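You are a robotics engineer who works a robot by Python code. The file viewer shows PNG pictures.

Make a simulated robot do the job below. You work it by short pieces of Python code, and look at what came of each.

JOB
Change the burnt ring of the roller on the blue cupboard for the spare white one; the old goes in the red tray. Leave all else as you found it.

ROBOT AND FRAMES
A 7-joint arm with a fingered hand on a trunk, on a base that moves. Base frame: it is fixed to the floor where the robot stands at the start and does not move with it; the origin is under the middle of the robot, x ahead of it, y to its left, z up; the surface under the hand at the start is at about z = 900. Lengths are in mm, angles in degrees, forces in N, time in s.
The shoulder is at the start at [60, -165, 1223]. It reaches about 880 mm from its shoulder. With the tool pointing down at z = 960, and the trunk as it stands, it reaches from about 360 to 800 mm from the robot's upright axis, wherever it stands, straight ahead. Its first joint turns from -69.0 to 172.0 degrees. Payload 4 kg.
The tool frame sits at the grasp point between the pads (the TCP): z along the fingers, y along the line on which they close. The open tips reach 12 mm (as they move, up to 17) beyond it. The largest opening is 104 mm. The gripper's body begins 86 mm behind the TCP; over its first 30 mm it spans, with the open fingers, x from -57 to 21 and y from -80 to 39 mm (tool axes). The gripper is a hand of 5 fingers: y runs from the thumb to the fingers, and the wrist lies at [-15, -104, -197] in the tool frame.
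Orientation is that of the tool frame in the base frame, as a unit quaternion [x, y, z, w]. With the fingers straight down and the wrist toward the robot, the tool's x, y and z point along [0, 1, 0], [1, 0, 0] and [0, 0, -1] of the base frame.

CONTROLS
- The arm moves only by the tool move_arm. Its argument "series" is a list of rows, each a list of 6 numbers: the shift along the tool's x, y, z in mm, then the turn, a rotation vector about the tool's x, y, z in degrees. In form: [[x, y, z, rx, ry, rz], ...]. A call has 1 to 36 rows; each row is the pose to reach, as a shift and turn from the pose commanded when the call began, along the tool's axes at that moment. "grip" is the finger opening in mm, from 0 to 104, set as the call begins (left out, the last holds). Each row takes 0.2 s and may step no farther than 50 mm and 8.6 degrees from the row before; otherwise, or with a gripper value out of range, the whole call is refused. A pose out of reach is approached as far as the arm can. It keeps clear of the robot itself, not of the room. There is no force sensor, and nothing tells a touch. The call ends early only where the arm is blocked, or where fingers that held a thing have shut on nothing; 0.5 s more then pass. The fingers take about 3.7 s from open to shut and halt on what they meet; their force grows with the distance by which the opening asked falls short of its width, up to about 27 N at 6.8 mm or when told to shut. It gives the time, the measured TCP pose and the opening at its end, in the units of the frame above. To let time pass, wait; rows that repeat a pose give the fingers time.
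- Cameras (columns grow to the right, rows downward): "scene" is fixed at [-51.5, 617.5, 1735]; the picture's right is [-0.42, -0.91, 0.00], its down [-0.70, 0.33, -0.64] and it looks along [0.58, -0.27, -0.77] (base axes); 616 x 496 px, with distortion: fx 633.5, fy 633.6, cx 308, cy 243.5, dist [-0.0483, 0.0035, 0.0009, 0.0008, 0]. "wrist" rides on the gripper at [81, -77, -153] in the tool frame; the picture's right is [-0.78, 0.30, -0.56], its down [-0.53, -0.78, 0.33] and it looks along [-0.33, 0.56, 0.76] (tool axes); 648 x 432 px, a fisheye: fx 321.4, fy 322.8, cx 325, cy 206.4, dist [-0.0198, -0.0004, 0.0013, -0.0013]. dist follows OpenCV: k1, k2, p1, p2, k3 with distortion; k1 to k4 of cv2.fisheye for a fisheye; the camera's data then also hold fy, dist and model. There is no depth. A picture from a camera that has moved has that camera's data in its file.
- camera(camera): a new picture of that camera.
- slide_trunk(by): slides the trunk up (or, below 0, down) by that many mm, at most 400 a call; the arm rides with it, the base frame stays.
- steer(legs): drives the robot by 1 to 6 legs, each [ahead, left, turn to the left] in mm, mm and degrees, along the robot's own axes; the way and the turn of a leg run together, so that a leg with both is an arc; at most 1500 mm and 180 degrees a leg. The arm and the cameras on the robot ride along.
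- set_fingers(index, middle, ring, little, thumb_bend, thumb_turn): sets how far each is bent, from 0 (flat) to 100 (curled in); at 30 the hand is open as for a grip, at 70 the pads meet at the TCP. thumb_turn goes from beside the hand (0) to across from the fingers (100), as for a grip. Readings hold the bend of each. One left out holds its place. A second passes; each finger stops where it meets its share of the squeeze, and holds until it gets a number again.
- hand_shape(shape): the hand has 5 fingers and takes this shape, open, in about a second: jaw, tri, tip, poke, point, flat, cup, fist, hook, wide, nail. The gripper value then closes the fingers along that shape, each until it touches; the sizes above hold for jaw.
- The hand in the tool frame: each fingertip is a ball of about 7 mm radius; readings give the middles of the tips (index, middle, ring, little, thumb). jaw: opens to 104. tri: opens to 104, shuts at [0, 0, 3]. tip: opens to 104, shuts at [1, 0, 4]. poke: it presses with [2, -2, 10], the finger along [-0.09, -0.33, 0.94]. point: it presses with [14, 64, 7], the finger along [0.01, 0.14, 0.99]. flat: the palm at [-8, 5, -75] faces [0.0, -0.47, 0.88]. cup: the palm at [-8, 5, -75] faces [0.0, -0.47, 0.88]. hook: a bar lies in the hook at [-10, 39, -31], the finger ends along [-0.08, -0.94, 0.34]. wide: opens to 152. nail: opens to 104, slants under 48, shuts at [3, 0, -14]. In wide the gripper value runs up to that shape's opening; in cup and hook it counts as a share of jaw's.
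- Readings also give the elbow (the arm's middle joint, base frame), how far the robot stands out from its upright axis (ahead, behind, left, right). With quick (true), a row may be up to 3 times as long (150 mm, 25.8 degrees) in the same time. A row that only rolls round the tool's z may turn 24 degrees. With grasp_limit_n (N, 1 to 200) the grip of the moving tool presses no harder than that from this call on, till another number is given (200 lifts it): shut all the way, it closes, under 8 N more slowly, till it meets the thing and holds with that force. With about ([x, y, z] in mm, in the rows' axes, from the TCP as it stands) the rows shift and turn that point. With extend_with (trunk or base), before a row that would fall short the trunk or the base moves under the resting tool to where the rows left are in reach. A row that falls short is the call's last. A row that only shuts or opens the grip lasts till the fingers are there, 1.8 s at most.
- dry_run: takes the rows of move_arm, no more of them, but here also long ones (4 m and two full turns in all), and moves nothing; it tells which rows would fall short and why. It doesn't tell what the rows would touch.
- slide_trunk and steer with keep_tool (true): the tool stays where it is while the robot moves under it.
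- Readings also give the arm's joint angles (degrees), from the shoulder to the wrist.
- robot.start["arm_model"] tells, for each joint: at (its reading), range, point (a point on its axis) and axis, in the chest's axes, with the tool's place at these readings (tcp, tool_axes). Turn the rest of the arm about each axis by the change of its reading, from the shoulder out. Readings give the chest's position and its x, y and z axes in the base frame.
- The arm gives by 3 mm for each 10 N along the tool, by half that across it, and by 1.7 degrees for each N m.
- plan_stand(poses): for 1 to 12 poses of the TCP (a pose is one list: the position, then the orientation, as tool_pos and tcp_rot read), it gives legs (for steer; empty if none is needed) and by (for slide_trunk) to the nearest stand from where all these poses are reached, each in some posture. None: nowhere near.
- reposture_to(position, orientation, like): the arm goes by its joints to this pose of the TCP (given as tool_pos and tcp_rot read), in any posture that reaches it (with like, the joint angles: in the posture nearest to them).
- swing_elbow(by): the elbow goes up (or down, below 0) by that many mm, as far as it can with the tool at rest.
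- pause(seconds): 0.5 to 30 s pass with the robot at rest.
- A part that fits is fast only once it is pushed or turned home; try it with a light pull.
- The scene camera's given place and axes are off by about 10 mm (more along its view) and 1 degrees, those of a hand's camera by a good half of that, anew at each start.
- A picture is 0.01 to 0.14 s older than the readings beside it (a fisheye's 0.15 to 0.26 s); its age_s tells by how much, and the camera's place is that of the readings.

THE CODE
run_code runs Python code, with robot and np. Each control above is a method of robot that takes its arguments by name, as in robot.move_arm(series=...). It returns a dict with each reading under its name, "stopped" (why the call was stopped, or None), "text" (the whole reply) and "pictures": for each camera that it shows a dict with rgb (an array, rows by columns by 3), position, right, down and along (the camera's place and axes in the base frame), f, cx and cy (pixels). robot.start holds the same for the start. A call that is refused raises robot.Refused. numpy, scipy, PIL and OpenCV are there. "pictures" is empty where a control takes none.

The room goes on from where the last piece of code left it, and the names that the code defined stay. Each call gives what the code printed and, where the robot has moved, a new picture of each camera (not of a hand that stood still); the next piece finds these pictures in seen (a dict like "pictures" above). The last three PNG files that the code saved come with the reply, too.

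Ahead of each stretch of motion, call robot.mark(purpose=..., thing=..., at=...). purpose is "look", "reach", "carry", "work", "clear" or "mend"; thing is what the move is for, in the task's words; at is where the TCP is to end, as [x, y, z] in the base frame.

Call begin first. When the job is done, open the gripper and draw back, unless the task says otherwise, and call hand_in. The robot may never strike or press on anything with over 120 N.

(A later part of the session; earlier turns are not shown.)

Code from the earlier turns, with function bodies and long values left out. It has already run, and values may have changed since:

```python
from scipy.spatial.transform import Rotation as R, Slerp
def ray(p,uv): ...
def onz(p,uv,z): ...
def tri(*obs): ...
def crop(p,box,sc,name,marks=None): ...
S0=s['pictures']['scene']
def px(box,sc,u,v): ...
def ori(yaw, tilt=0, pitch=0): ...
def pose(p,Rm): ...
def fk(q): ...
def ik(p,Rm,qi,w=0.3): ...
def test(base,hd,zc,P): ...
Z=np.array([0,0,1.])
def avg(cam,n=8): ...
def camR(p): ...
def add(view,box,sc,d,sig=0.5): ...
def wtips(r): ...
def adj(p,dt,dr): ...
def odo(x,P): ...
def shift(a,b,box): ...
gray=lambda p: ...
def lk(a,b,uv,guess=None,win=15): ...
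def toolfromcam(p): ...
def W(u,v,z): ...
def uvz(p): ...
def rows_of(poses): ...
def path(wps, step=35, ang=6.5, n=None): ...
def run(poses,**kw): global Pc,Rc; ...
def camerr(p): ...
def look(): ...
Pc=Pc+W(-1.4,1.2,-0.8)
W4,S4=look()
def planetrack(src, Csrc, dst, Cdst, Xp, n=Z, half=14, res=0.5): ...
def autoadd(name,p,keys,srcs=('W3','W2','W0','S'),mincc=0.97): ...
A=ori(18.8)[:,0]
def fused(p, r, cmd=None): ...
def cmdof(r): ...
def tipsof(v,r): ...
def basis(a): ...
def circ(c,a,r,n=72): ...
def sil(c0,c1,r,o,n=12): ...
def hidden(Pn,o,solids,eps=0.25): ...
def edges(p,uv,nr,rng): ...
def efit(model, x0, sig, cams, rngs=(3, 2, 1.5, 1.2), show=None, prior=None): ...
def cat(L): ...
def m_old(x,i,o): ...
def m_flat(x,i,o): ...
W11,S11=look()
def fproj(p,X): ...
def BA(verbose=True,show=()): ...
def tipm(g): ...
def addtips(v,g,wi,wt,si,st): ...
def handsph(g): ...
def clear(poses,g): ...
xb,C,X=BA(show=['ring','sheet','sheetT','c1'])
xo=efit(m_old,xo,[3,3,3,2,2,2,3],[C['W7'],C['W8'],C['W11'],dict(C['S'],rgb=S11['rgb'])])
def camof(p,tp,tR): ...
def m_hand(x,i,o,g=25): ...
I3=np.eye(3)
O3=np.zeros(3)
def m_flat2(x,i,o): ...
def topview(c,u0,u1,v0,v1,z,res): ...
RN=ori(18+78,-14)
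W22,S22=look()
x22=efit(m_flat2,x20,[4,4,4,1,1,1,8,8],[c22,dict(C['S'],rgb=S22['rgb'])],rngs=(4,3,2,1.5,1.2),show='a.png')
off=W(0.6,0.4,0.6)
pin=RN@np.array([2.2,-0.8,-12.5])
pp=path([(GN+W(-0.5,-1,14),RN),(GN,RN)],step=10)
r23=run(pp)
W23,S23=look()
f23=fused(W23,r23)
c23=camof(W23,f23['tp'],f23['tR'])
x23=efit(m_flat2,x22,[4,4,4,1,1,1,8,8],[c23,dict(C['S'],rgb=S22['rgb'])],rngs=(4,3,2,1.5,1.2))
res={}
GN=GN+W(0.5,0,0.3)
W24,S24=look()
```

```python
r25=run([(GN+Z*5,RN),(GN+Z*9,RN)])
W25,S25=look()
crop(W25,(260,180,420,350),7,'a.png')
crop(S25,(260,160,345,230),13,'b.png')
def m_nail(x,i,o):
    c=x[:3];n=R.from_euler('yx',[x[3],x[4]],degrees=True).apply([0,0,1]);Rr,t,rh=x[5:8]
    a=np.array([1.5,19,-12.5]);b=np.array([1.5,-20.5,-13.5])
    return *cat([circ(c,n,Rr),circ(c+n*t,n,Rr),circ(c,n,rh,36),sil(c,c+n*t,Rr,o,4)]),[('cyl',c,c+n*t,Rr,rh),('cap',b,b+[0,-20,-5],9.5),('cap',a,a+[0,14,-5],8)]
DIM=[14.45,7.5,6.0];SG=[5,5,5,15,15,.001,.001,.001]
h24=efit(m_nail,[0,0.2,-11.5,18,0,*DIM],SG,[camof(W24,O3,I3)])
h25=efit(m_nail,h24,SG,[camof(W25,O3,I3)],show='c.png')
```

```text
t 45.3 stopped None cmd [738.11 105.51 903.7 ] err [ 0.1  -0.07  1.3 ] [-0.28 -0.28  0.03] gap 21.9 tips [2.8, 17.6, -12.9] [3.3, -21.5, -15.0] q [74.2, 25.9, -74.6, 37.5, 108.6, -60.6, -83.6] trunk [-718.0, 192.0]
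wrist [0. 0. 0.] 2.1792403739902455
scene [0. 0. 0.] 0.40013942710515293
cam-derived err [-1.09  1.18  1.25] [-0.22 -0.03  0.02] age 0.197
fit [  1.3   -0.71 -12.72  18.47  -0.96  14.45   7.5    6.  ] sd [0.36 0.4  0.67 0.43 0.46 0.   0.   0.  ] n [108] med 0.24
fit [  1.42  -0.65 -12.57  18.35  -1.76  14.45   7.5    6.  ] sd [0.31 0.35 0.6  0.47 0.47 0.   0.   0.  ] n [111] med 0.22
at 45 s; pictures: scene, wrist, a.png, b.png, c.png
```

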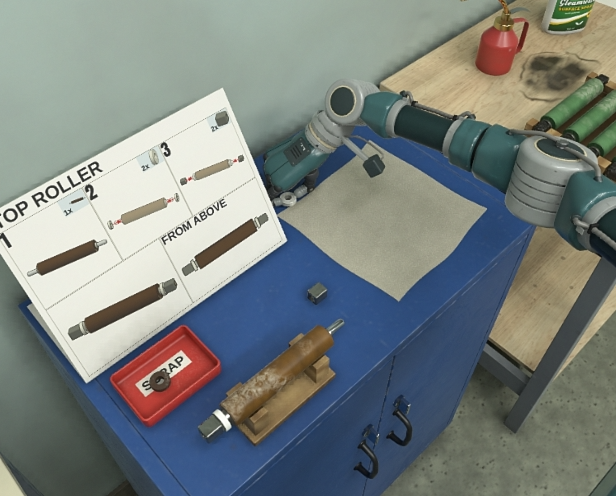

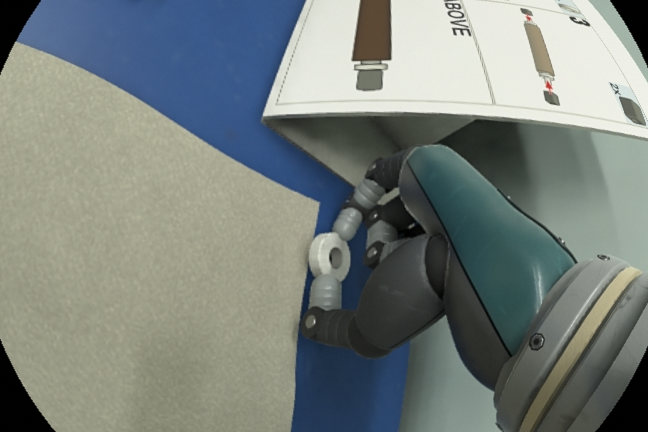

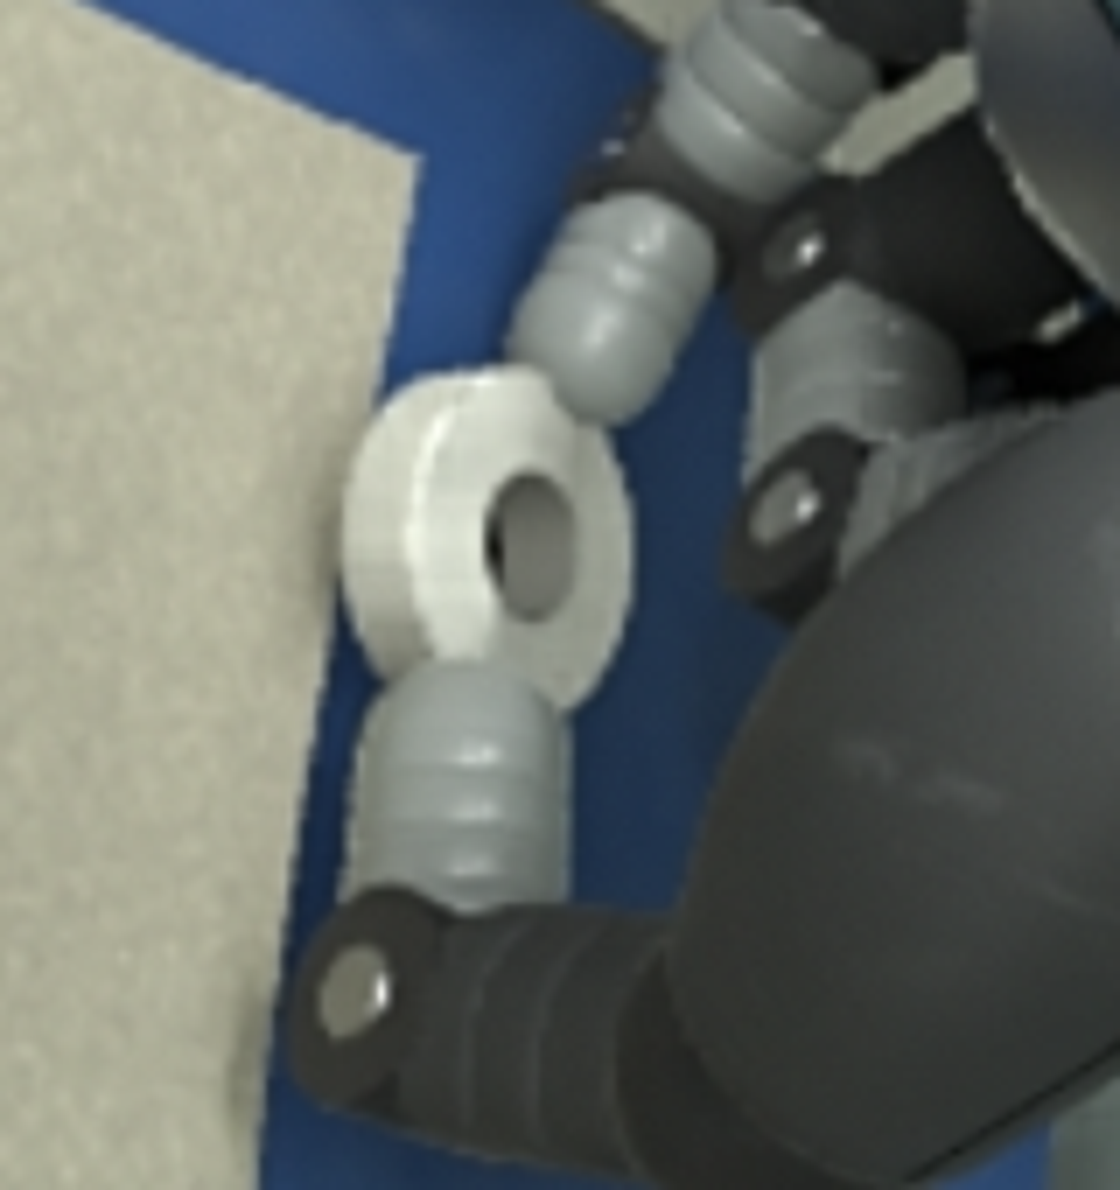

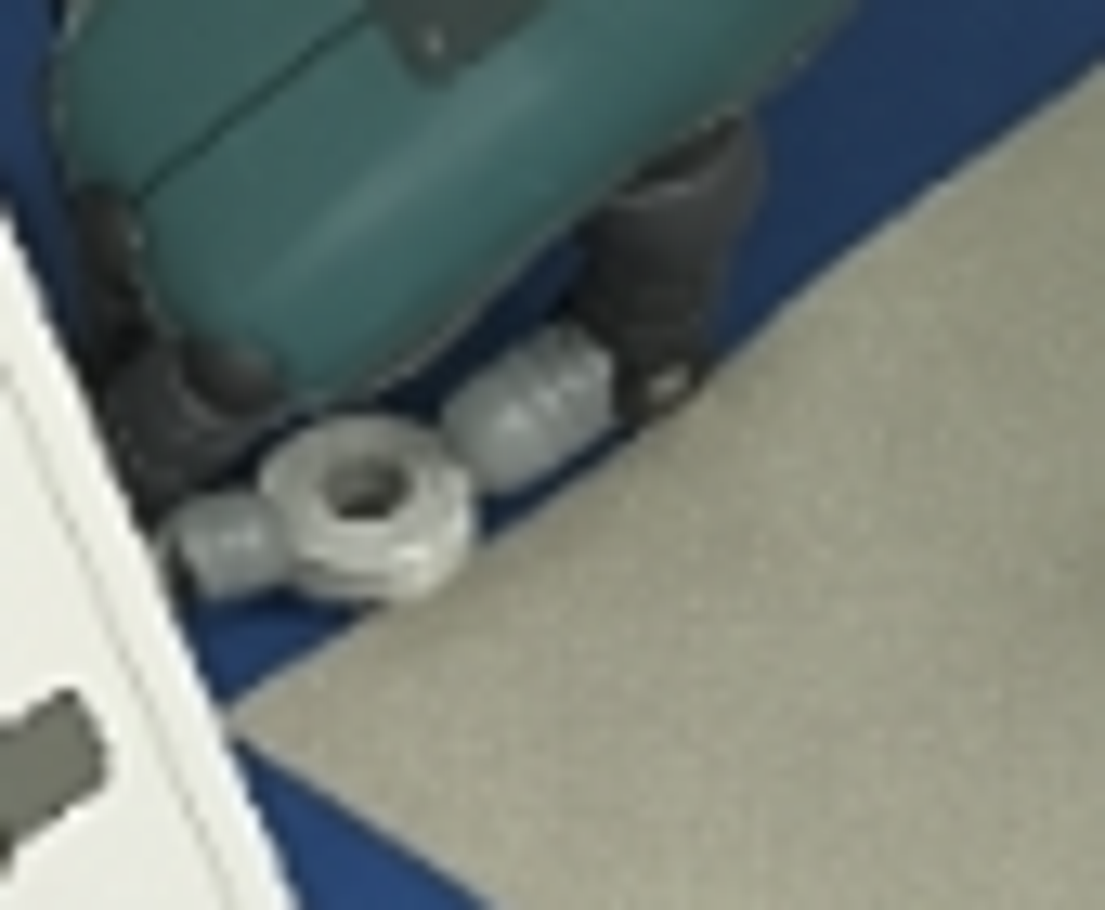

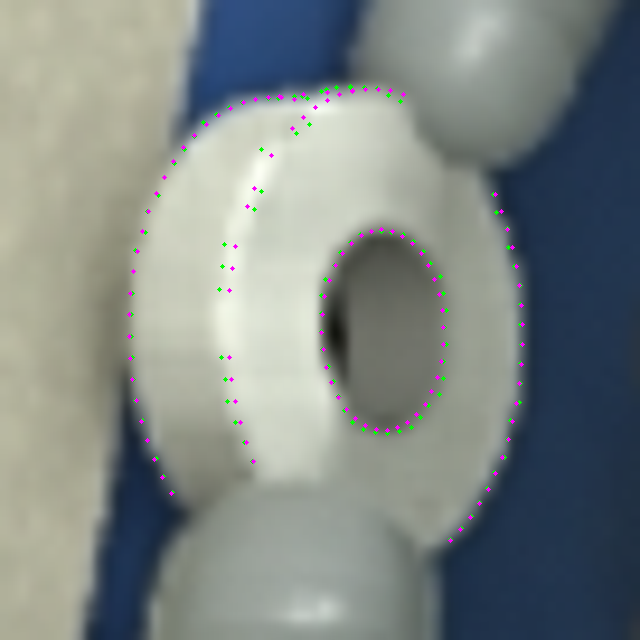

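```python
robot.mark(purpose='carry',thing='spare white ring to the axle',at=W(472,225,954).tolist())
r26=run(path([(W(728,101,911),ori(94,-14)),(W(650,95,915),ori(72,-13))],step=32))
W26,S26=look()
h26=efit(m_nail,h25,SG,[camof(W26,O3,I3)],show='c.png')
print(shift(W24,W25,(322,243,346,272)),shift(W25,W26,(322,243,346,272)))
crop(W26,(260,180,420,350),7,'a.png')
```

```text
t 47.0 stopped None cmd [650.  95. 915.] err [-1.55 -0.14  2.3 ] [-0.17  0.24 -0.04] gap 21.9 tips [2.8, 17.6, -12.9] [3.8, -20.4, -15.1] q [77.5, 48.8, -89.5, 83.8, 84.8, -41.3, -24.4] trunk [-718.0, 192.0]
wrist [0. 0. 0.] 1.8005889441396128
scene [0. 0. 0.] 0.39864314952520596
cam-derived err [-0.08  0.19  1.79] [-0.16  0.21 -0.04] age 0.207
fit [  1.98  -1.27 -13.6   19.53   0.28  14.45   7.5    6.  ] sd [0.4  0.41 0.75 0.49 0.59 0.   0.   0.  ] n [111] med 0.33
(array([-0.41, -0.08], dtype=float32), 0.902) (array([0.01, 0.24], dtype=float32), 0.945)
at 47 s; pictures: scene, wrist, c.png, a.png
```

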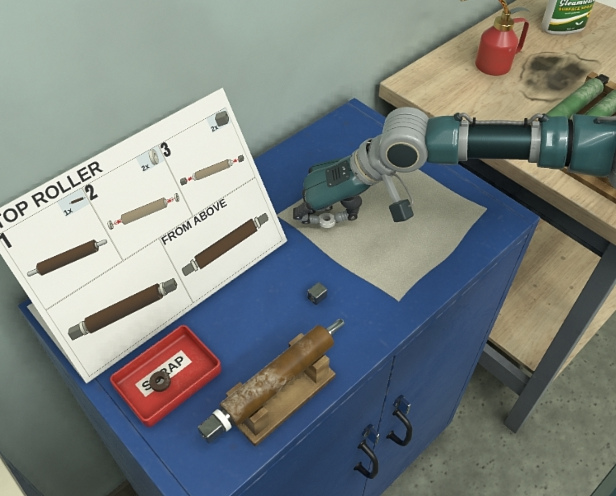

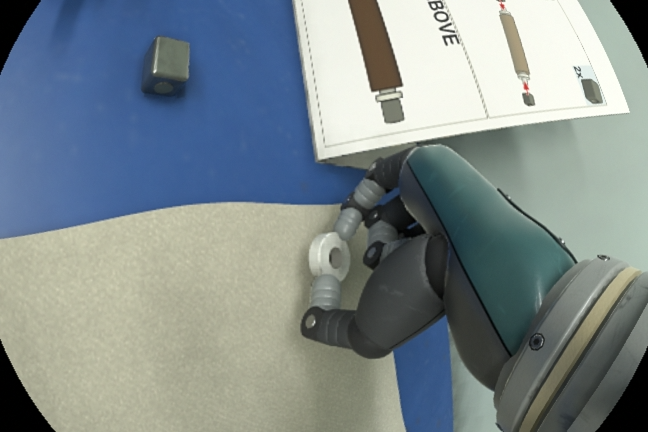

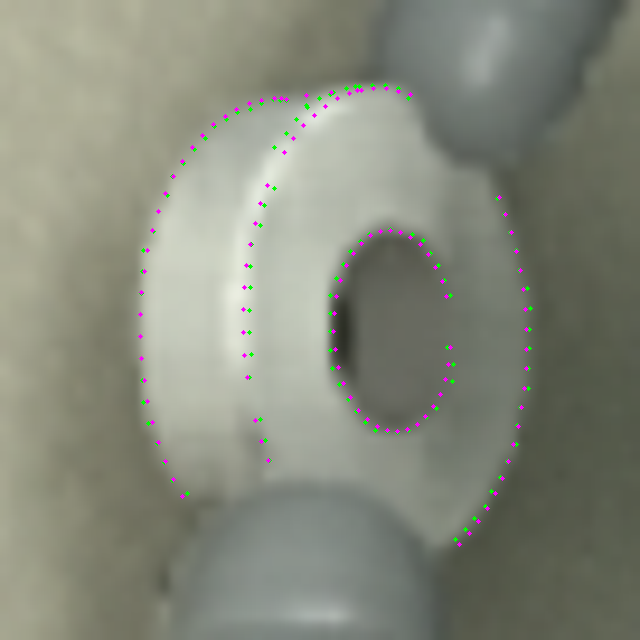

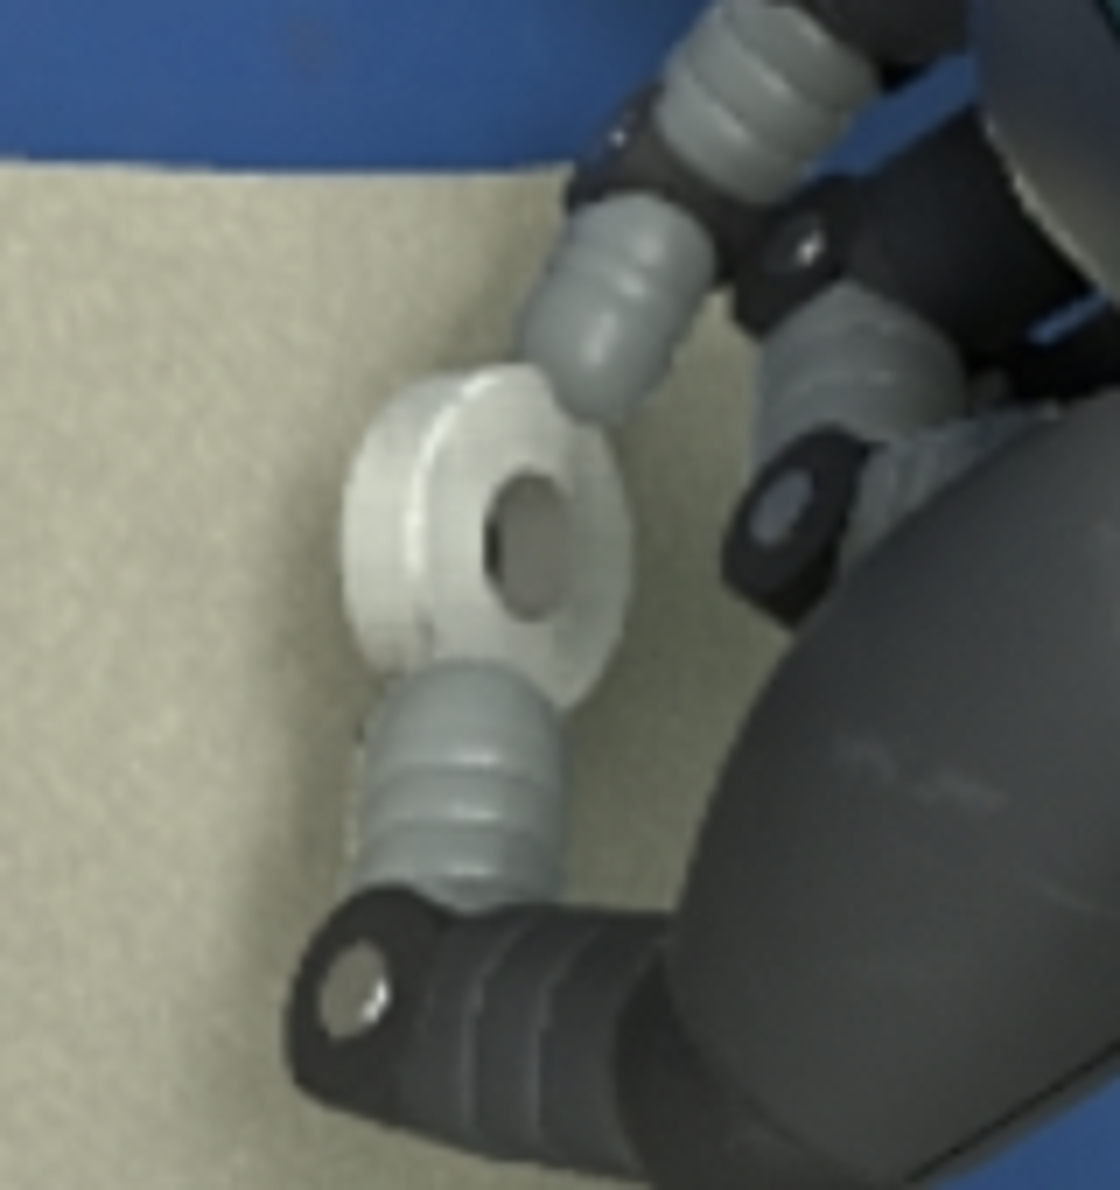

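```python
RI=ori(18.8,71.2);hc=np.array([1.0,-0.5,-12.3])
AX0=W(*xo[:3])   # middle of the seated ring's outer face
PRE=AX0-A*42-RI@hc-W(-0.6,0.2,1.8)
pp=path([(W(565,120,962),ori(46,20)),(W(482,185,963),ori(22,62)),(PRE,RI)],step=30,ang=6.8)
clear(pp,30)
print(robot.dry_run(series=rows_of(pp))['text'])
r27=run(pp)
W27,S27=look()
crop(W27,(220,180,400,340),6,'a.png')
crop(S27,(315,280,385,350),15,'b.png')
print(shift(W26,W27,(322,243,346,272)))
```

```text
[644.  96. 920.] sheet 39.0 1 roller 143.0 19 top 9.7 15
[630.  98. 930.] sheet 48.0 1 roller 152.0 19 top 19.9 15
[616. 102. 940.] sheet 58.0 1 roller 163.0 19 top 29.5 15
[603. 106. 949.] sheet 69.0 1 roller 168.0 16 top 38.2 15
[590. 110. 956.] sheet 80.0 1 roller 156.0 16 top 45.2 15
[577. 115. 960.] sheet 90.0 1 roller 144.0 15 top 50.0 15
[565. 120. 962.] sheet 98.0 1 roller 132.0 15 top 52.2 15
[552. 126. 962.] sheet 106.0 1 roller 119.0 15 top 52.4 0
[540. 132. 962.] sheet 115.0 1 roller 107.0 15 top 52.8 0
[527. 139. 963.] sheet 125.0 1 roller 95.0 15 top 53.2 0
[515. 147. 963.] sheet 134.0 1 roller 83.0 15 top 53.6 15
[504. 156. 963.] sheet 143.0 1 roller 71.0 15 top 53.9 15
[493. 167. 963.] sheet 149.0 6 roller 58.0 15 top 47.1 7
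[485. 180. 963.] sheet 154.0 6 roller 45.0 15 top 40.2 7
[478. 198. 960.] sheet 157.0 6 roller 27.0 15 top 30.3 7
[474. 216. 954.] sheet 158.0 6 roller 13.0 15 top 19.6 7
[473. 222. 952.] sheet 159.0 6 roller 11.0 15 top 16.4 7
every row is in reach
fingertips at the last pose, as now bent (base frame): [[402.0, 352.0, 961.0], [397.0, 302.0, 964.0], [399.0, 290.0, 951.0], [400.0, 282.0, 941.0], [366.0, 338.0, 961.0]]
t 50.9 stopped None cmd [473.08 221.57 951.88] err [-0.56  0.07  1.62] [0.02 0.04 0.19] gap 21.9 tips [2.8, 17.6, -12.9] [3.8, -20.4, -15.1] q [32.6, 64.6, -63.4, 115.6, 129.0, -3.3, 6.5] trunk [-718.0, 192.0]
wrist [0. 0. 0.] 2.8007336200655386
scene [0. 0. 0.] 0.40014597297863425
cam-derived err [ 0.51 -0.67  0.39] [-0.08  0.2   0.25] age 0.192
Traceback (most recent call last):
  File "code55", line 12, in <module>
    print(shift(W26,W27,(322,243,346,272)))
          ~~~~~^^^^^^^^^^^^^^^^^^^^^^^^^^^
  File "code13", line 6, in shift
    cc,w=cv2.findTransformECC(g(a),g(b),w,cv2.MOTION_TRANSLATION,(3,100,1e-6),None,3);return w[:,2],round(cc,3)
         ~~~~~~~~~~~~~~~~~~~~^^^^^^^^^^^^^^^^^^^^^^^^^^^^^^^^^^^^^^^^^^^^^^^^^^^^^^^^
cv2.error: OpenCV(4.12.0) /io/opencv/modules/video/src/ecc.cpp:589: error: (-7:Iterations do not converge) The algorithm stopped before its convergence. The correlation is going to be minimized. Images may be uncorrelated or non-overlapped in function 'findTransformECC'
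at 51 s; pictures: scene, wrist, a.png, b.png
```

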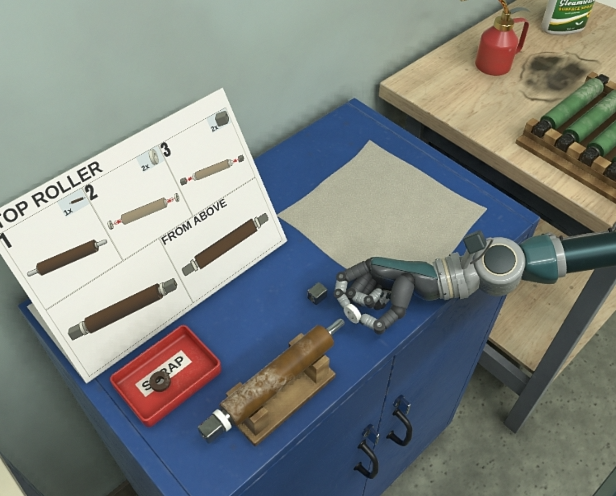

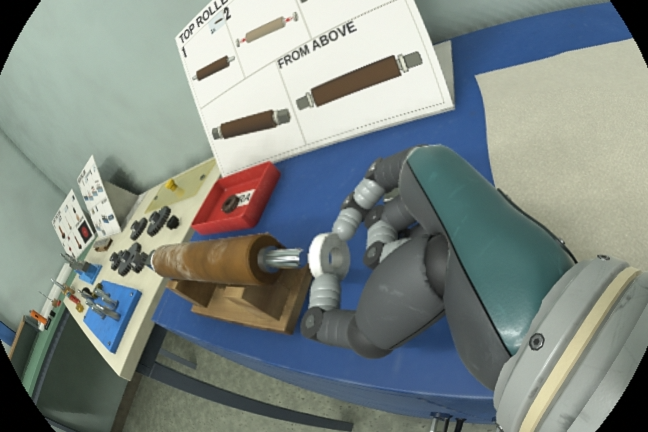

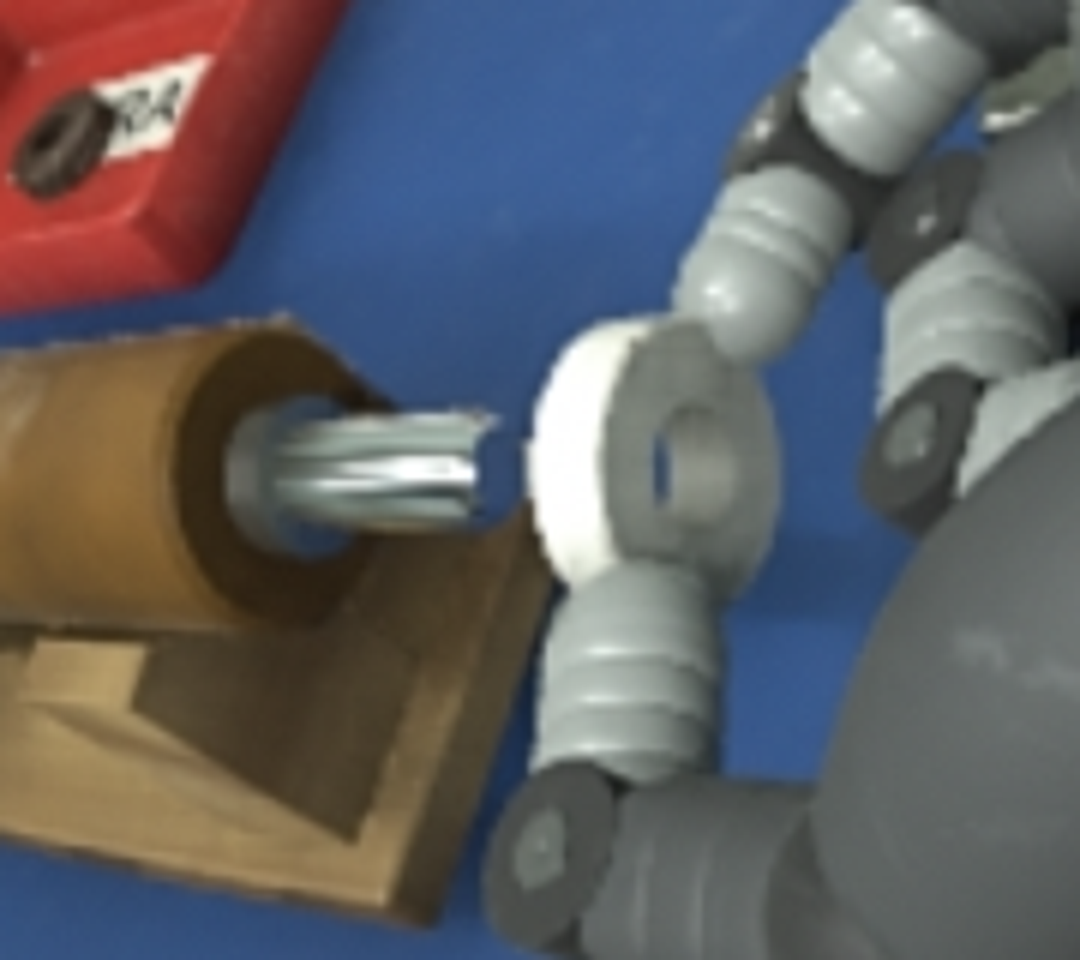

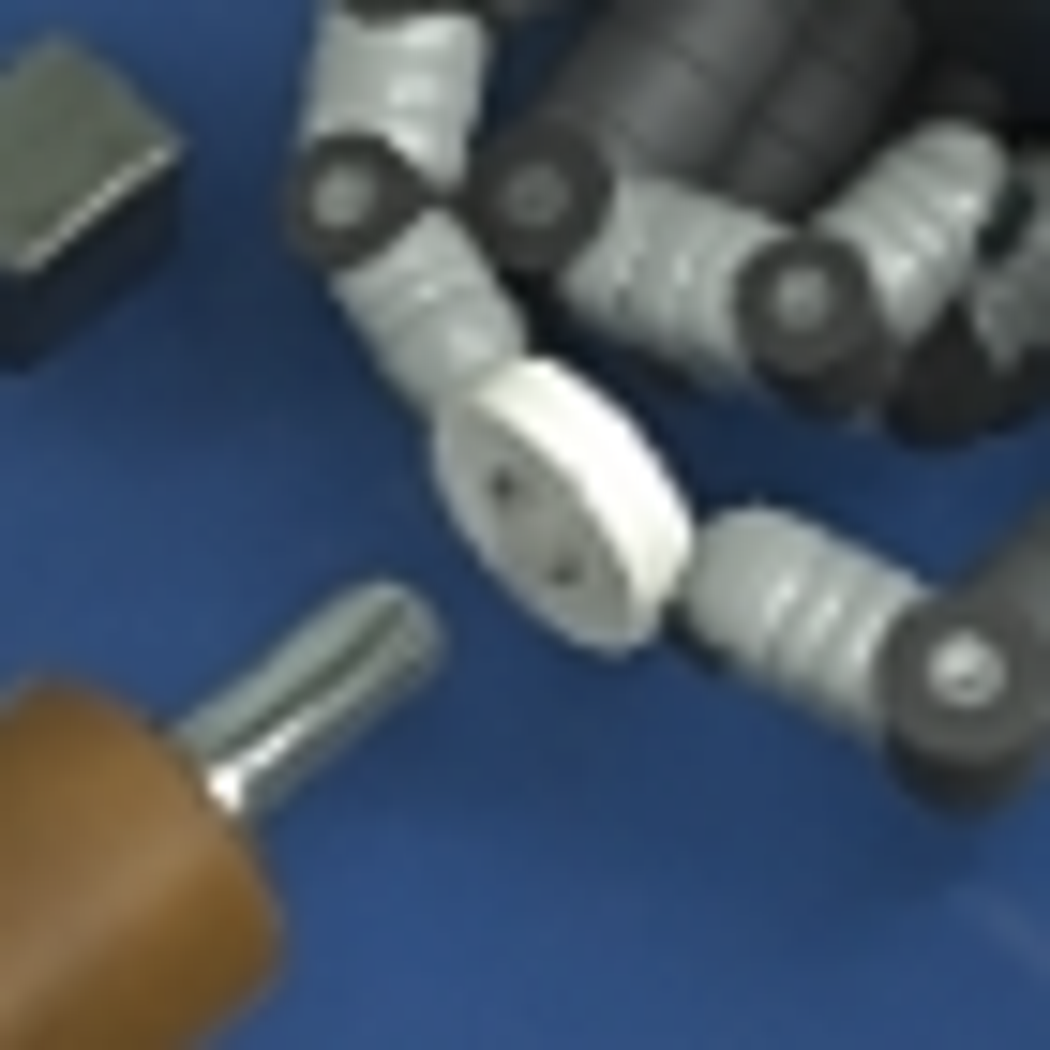

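```python
f27=fused(W27,r27);c27=camof(W27,f27['tp'],f27['tR'])
def roller_model(c,d,o,ring=False,extra=[]):
    Rb,cb,lf,rc,ra,La,ca=d   # c: on the axis at the collar's face
    f=c+A*lf;tip=c-A*La
    L=[circ(f,A,Rb-cb,90),circ(f+A*cb,A,Rb,90),sil(f+A*cb,f+A*30,Rb,o,10),sil(c-A*10,tip+A*ca,ra,o,14),circ(tip,A,ra-ca,36)]
    so=[('cyl',f,f+A*3,Rb-cb),('cyl',f+A*cb,f+A*160,Rb),('cyl',c,f,rc),('cyl',tip+A*ca,c,ra),('cyl',tip,c,ra-ca)]
    if ring: so.append(('cyl',c+A*.7,c-A*8.7,15.2))
    else: L+=[circ(f,A,rc,48),circ(c,A,rc,48)]
    return *cat(L),so+extra
cs=[C['W8'],C['W11'],C['W13'],c27];rg=[True,True,False,False]
ex=[[],[],[('cyl',AX0-A*43,AX0-A*33,15.5)],[('cyl',AX0-A*43,AX0-A*33,15.5)]]
def m_all(x,i,o): return roller_model(AX0+A*8+W(*x[7+3*i:10+3*i]),x[:7],o,rg[i],ex[i])
xr=efit(m_all,[18.5,1.7,5.7,9.5,5.7,28,0.9]+[0]*12,[2,1,2,2,1,2,.5]+[1.0]*12,cs,rngs=(5,4,3,2,1.5,1.2,1.0),show='a.png')
```

```text
fit [17.94  1.54  4.83  9.03  5.99 28.12  1.57 -0.14  0.06 -0.04  0.23  0.67
 -0.31 -0.42 -0.43  1.13  0.69  1.09  0.83] sd [0.05 0.02 0.1  0.04 0.05 0.12 0.06 0.03 0.2  0.36 0.22 0.28 0.44 0.22
 0.38 0.43 0.22 0.47 0.35] n [172, 180, 263, 246] med 0.17
at 51 s; pictures: a.png
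```

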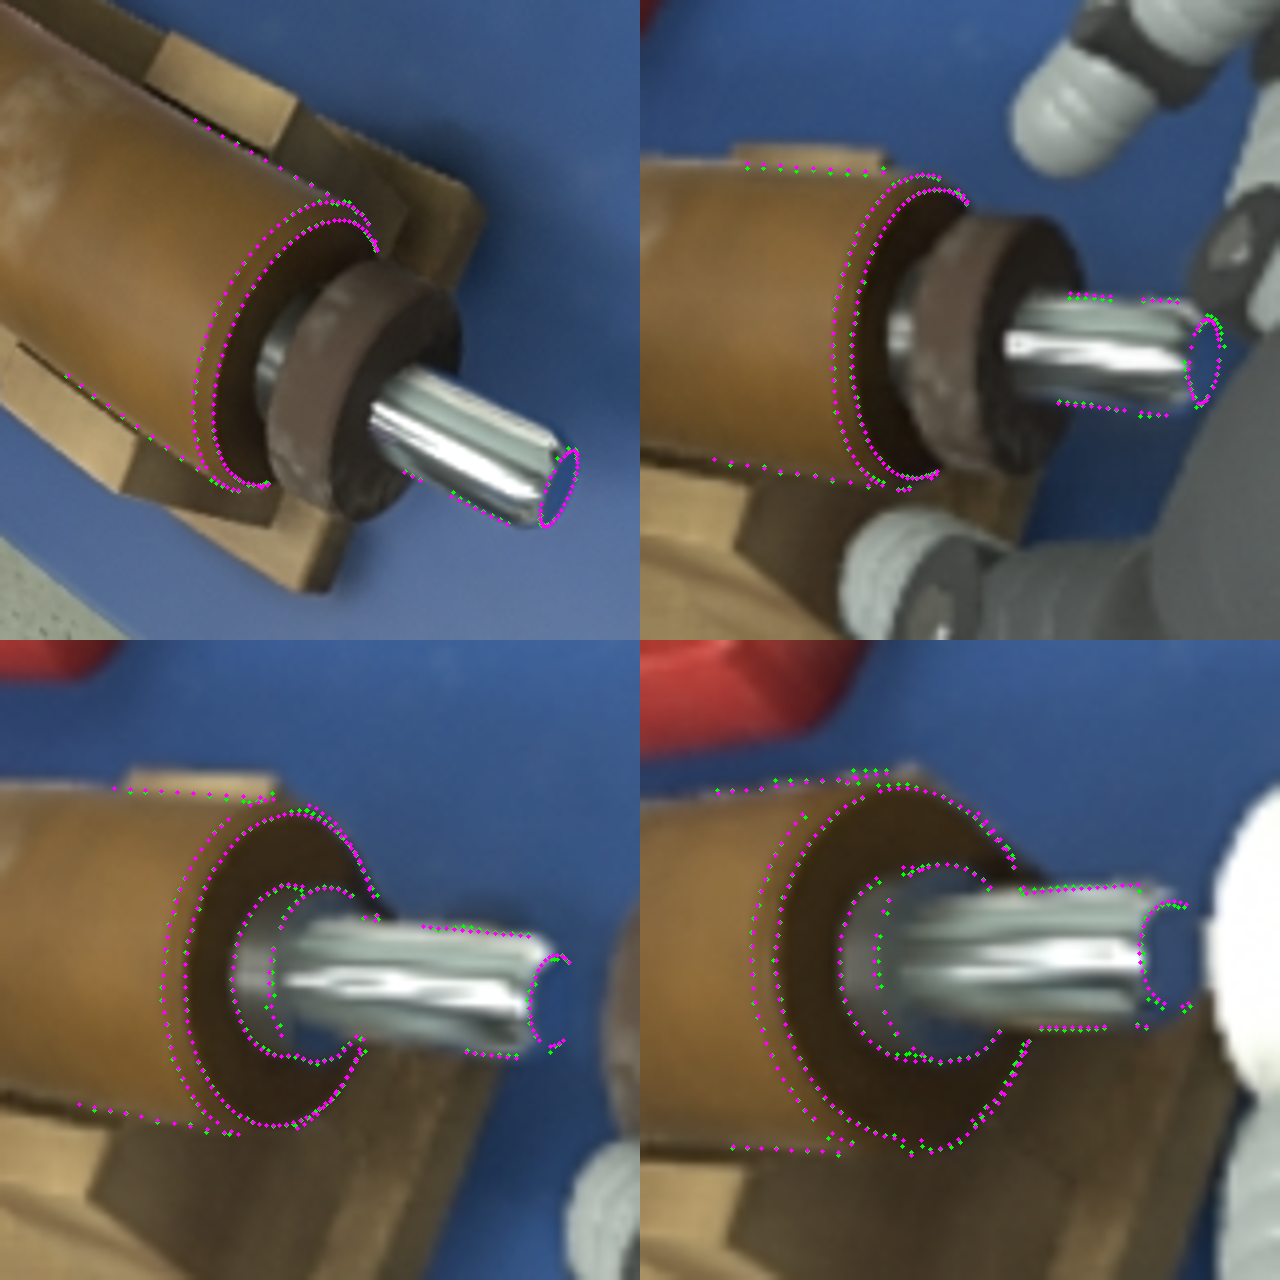

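```python
RD=[18,1.5,5,9,6,28,1.5];CF=AX0+A*8   # collar face
def anchor(c,ring=False,extra=[],show=None):
    x=efit(lambda x,i,o: roller_model(CF+W(*x),RD,o,ring,extra),[0,0,0],[.8,.8,.8],[c],rngs=(4,3,2,1.5,1.2,1.0),show=show)
    q=dict(c);q['position']=c['position']-W(*x)
    if 'tp' in c: q['tp']=c['tp']-W(*x)
    return q
B=np.cross(A,Z)  # across the axle, away from the robot
def m_held(x,i,o,fing=True):
    # x: across, along (outer face from the collar face), up, yaw, pitch, R(wrist), R(scene), t, rh
    c=CF+B*x[0]+A*x[1]+Z*x[2];n=A+np.radians(x[3])*B+np.radians(x[4])*Z;n/=np.linalg.norm(n)
    e=x[5+i];Rr=14.3+e;t=x[7];c0=c-n*e;c1=c+n*(t+e)
    L=[circ(c0,n,Rr),circ(c1,n,Rr),sil(c0,c1,Rr,o,4),circ(c0,n,x[8]-e,36),circ(c1,n,x[8]-e,36)]
    so=[('cyl',c0,c1,Rr,x[8]-e),('cap',c-B*20.5,c-B*42-A*5,9.3),('cap',c+B*19.5,c+B*34-A*5,7.5),('cyl',CF,CF-A*28,6.3)]
    return *cat(L),so
a27=anchor(c27,extra=ex[3]);s27=anchor(dict(C['S'],rgb=S27['rgb']),show='b.png')
print('tool',uvz(a27['tp']-Pc))
y27=efit(m_held,[0,-50,0,0,0,0.1,0.2,7.6,6.2],[4,4,4,8,8,.3,.3,.3,.3],[a27,s27],rngs=(4,3,2,1.5,1.2,1.0),show='a.png')
def intool(y,a): return a['tR'].T@(CF+B*y[0]+A*y[1]+Z*y[2]-a['tp'])
print(intool(y27,a27))
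```

```text
fit [0.85 1.27 0.57] sd [0.12 0.28 0.19] n [247] med 0.25
fit [ 0.59 -0.33  0.03] sd [0.3  0.31 0.68] n [168] med 0.3
tool [-0.88 -1.57  0.44]
fit [ -0.66 -52.19  -0.78   1.5   -0.23  -0.13  -0.19   8.32   6.27] sd [0.06 0.1  0.07 0.31 0.25 0.05 0.06 0.15 0.08] n [115, 126] med 0.15
[  1.43  -0.86 -12.89]
at 51 s; pictures: b.png, a.png
```

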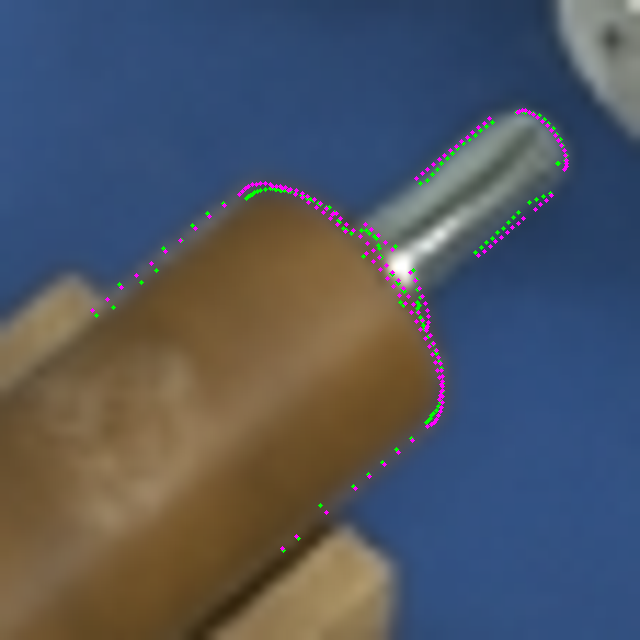

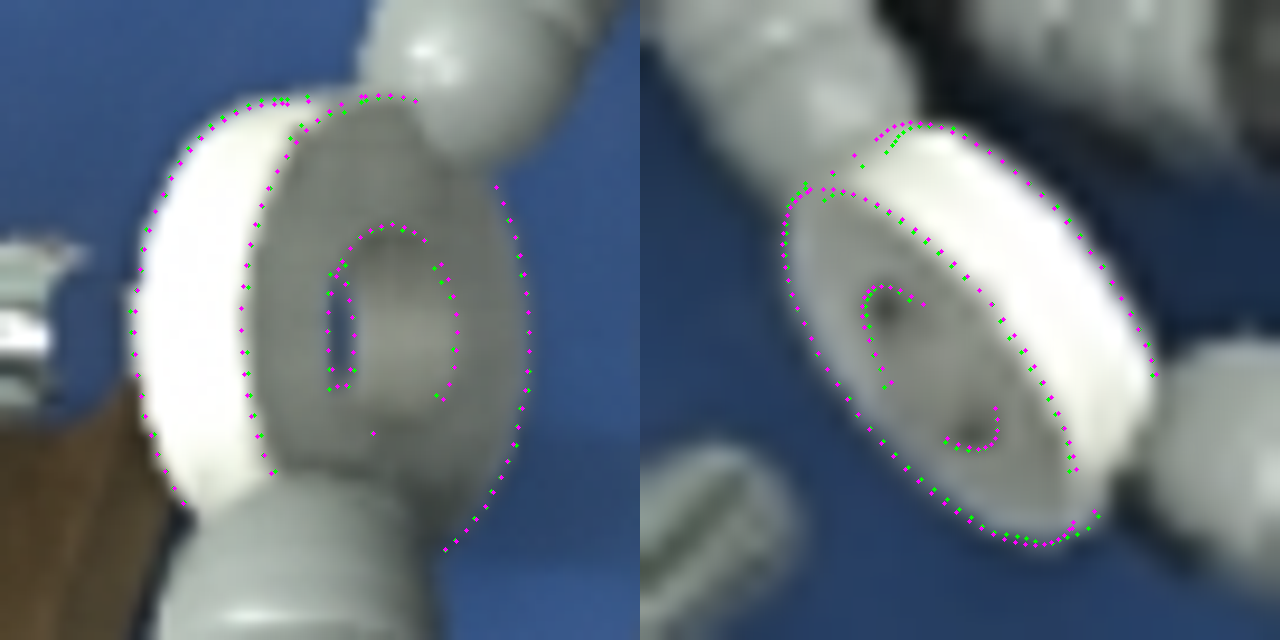

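```python
a11=anchor(C['W11'],ring=True)
def m_seat(x,i,o):
    Pn,T,so=m_held(x,i,o);return Pn[:152],T[:152],[so[0],so[3],('cyl',CF+A*5,CF+A*100,18.3),('cyl',CF,CF+A*5,9.5)]
y11=efit(m_seat,[0,-8,0,0,0,0,0,8,6.2],[4,4,4,8,8,.3,.3,.3,.3],[a11,dict(s27,rgb=S11['rgb'])],rngs=(3,2,1.5,1.2,1.0))
P1=PRE+B*0.45+Z*0.75+A*13.8
robot.mark(purpose='work',thing='spare white ring: slide it onto the axle',at=(P1+A*30).tolist())
r28=run(path([(P1,RI)],n=7))
W28,S28=look()
def meas(Wp,Sp,r,y0,show='a.png'):
    f=fused(Wp,r);c=camof(Wp,f['tp'],f['tR']);cc=CF+A*y0[1]
    a=anchor(c,extra=[('cyl',cc-A,cc+A*9,15.5),('cap',cc-B*20.5,cc-B*42-A*5,10),('cap',cc+B*19.5,cc+B*34-A*5,8.5)],show='b.png')
    y=efit(m_held,y0,[4,4,4,8,8,.3,.3,.3,.3],[a,dict(s27,rgb=Sp['rgb'])],rngs=(4,3,2,1.5,1.2,1.0),show=show)
    q=a['tp']+a['tR']@intool(y27,a27)-CF
    print('in tool',intool(y,a),'tool',uvz(a['tp']-Pc),'by in-hand',np.array([q@B,q@A,q[2]]),'roller',shift(S4,Sp,(195,405,235,445))[0]);return y,a
y28,a28=meas(W28,S28,r28,np.r_[0,-38.4,0,y27[3:]])
```

```text
fit [ 0.44  0.74 -0.7 ] sd [0.11 0.15 0.22] n [181] med 0.22
fit [ 0.21 -7.77 -0.74 -0.64  0.92  0.03  0.01  7.71  6.2 ] sd [0.07 0.11 0.12 0.24 0.23 0.05 0.08 0.12 0.3 ] n [103, 83] med 0.13
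t 52.9 stopped None cmd [473.33 235.37 952.63] err [ 0.06 -0.67  1.77] [0.02 0.04 0.19] gap 21.8 tips [2.8, 17.6, -12.9] [1.9, -21.3, -14.0] q [39.8, 64.0, -72.0, 116.3, 128.5, 0.5, 8.5] trunk [-718.0, 192.0]
wrist [0. 0. 0.] 1.3319764755753696
scene [0. 0. 0.] 0.4001208804636224
cam-derived err [-0.28 -0.68  1.14] [-0.08  0.19  0.14] age 0.201
fit [ 1.5   1.06 -0.74] sd [0.12 0.26 0.2 ] n [219] med 0.21
fit [ -0.72 -36.04   0.79   7.45  -3.83  -0.04  -0.21   8.43   6.25] sd [0.06 0.1  0.08 0.31 0.3  0.05 0.07 0.16 0.08] n [125, 100] med 0.15
in tool [  1.35  -0.63 -10.21] tool [-1.61 -1.74  2.2 ] by in-hand [ -0.95 -38.55   1.73] roller [-0.01  0.02]
at 53 s; pictures: scene, wrist, b.png, a.png
```

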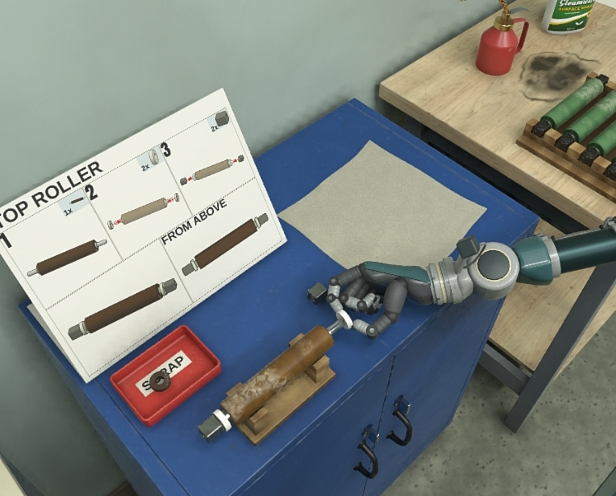

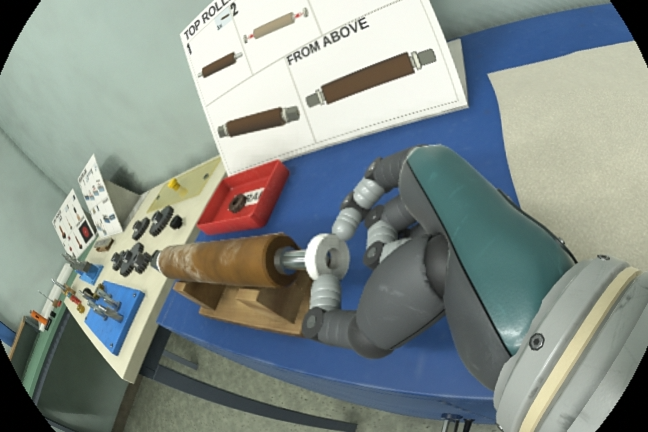

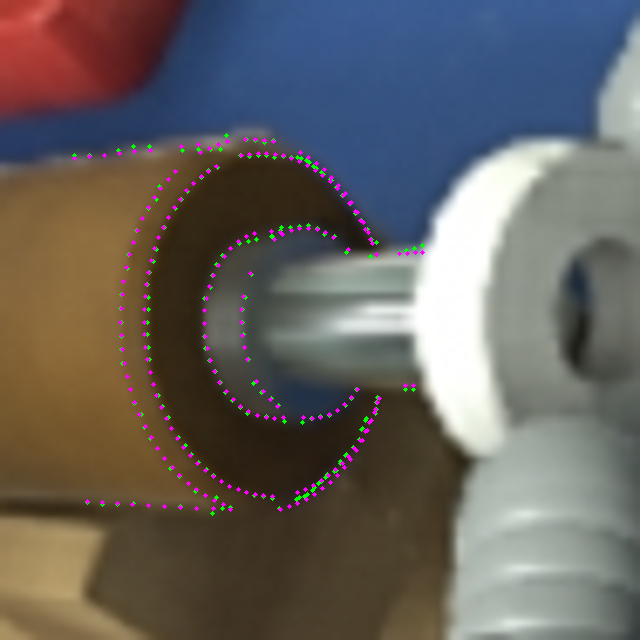

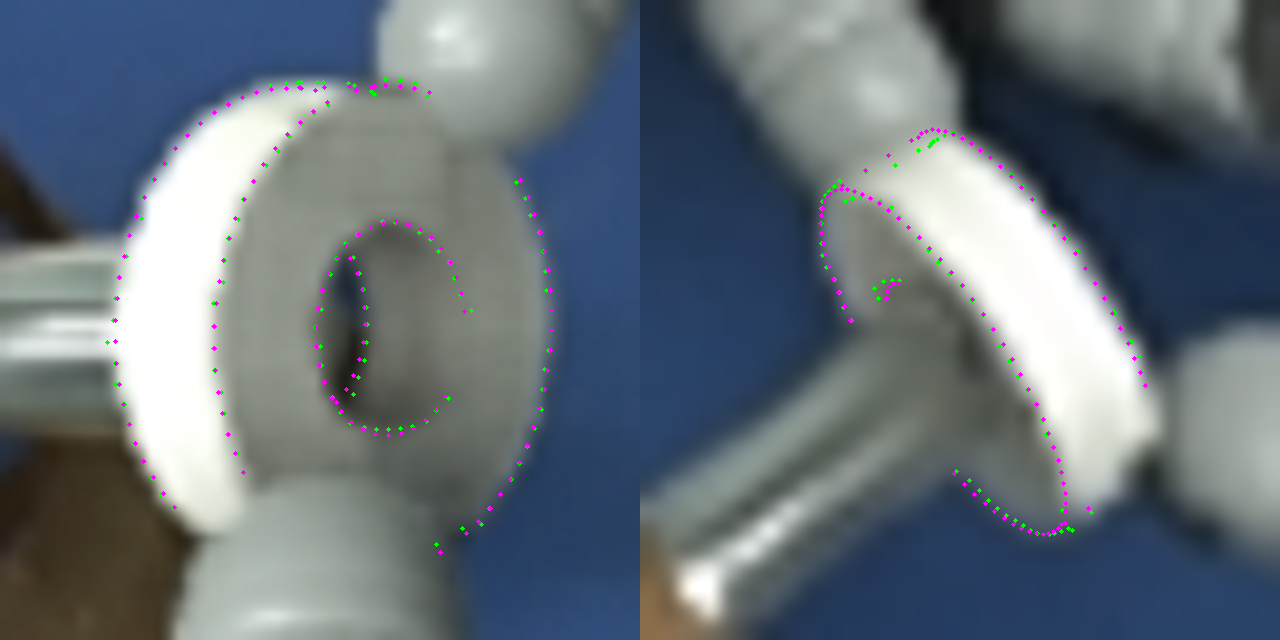

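```python
P2_=P1+B*0.3-Z*0.7
r29=run([(P2_+A*d,RI) for d in (4.5,9,12.5,14)])
W29,S29=look()
crop(W29,(240,180,420,340),6,'c.png')
y29,a29=meas(W29,S29,r29,np.r_[0,-22.5,0,4,0,y27[5:]])
```

```text
t 53.9 stopped None cmd [473.44 249.37 951.93] err [-0.77 -6.24  2.37] [-0.35 -0.08  0.15] gap 22.7 tips [2.8, 17.6, -12.9] [2.3, -20.1, -14.6] q [45.5, 63.1, -78.9, 116.7, 129.7, 3.9, 8.5] trunk [-718.0, 192.0]
wrist [0. 0. 0.] 0.6887592163923183
scene [0. 0. 0.] 0.39983395300935626
cam-derived err [-0.69 -4.54  1.8 ] [-0.27  0.1   0.26] age 0.197
fit [0.89 1.95 0.37] sd [0.1  0.19 0.16] n [226] med 0.18
fit [ -0.81 -23.11   1.62  10.32  -4.    -0.27  -1.83   7.46   5.93] sd [0.08 0.12 0.1  0.45 0.52 0.07 0.08 0.18 0.14] n [62, 101] med 0.2
in tool [ 4.7  -0.92 -6.58] tool [-1.62 -7.34  1.71] by in-hand [ -0.8  -30.14   0.56] roller [0.02 0.01]
at 54 s; pictures: scene, wrist, c.png, b.png, a.png
```

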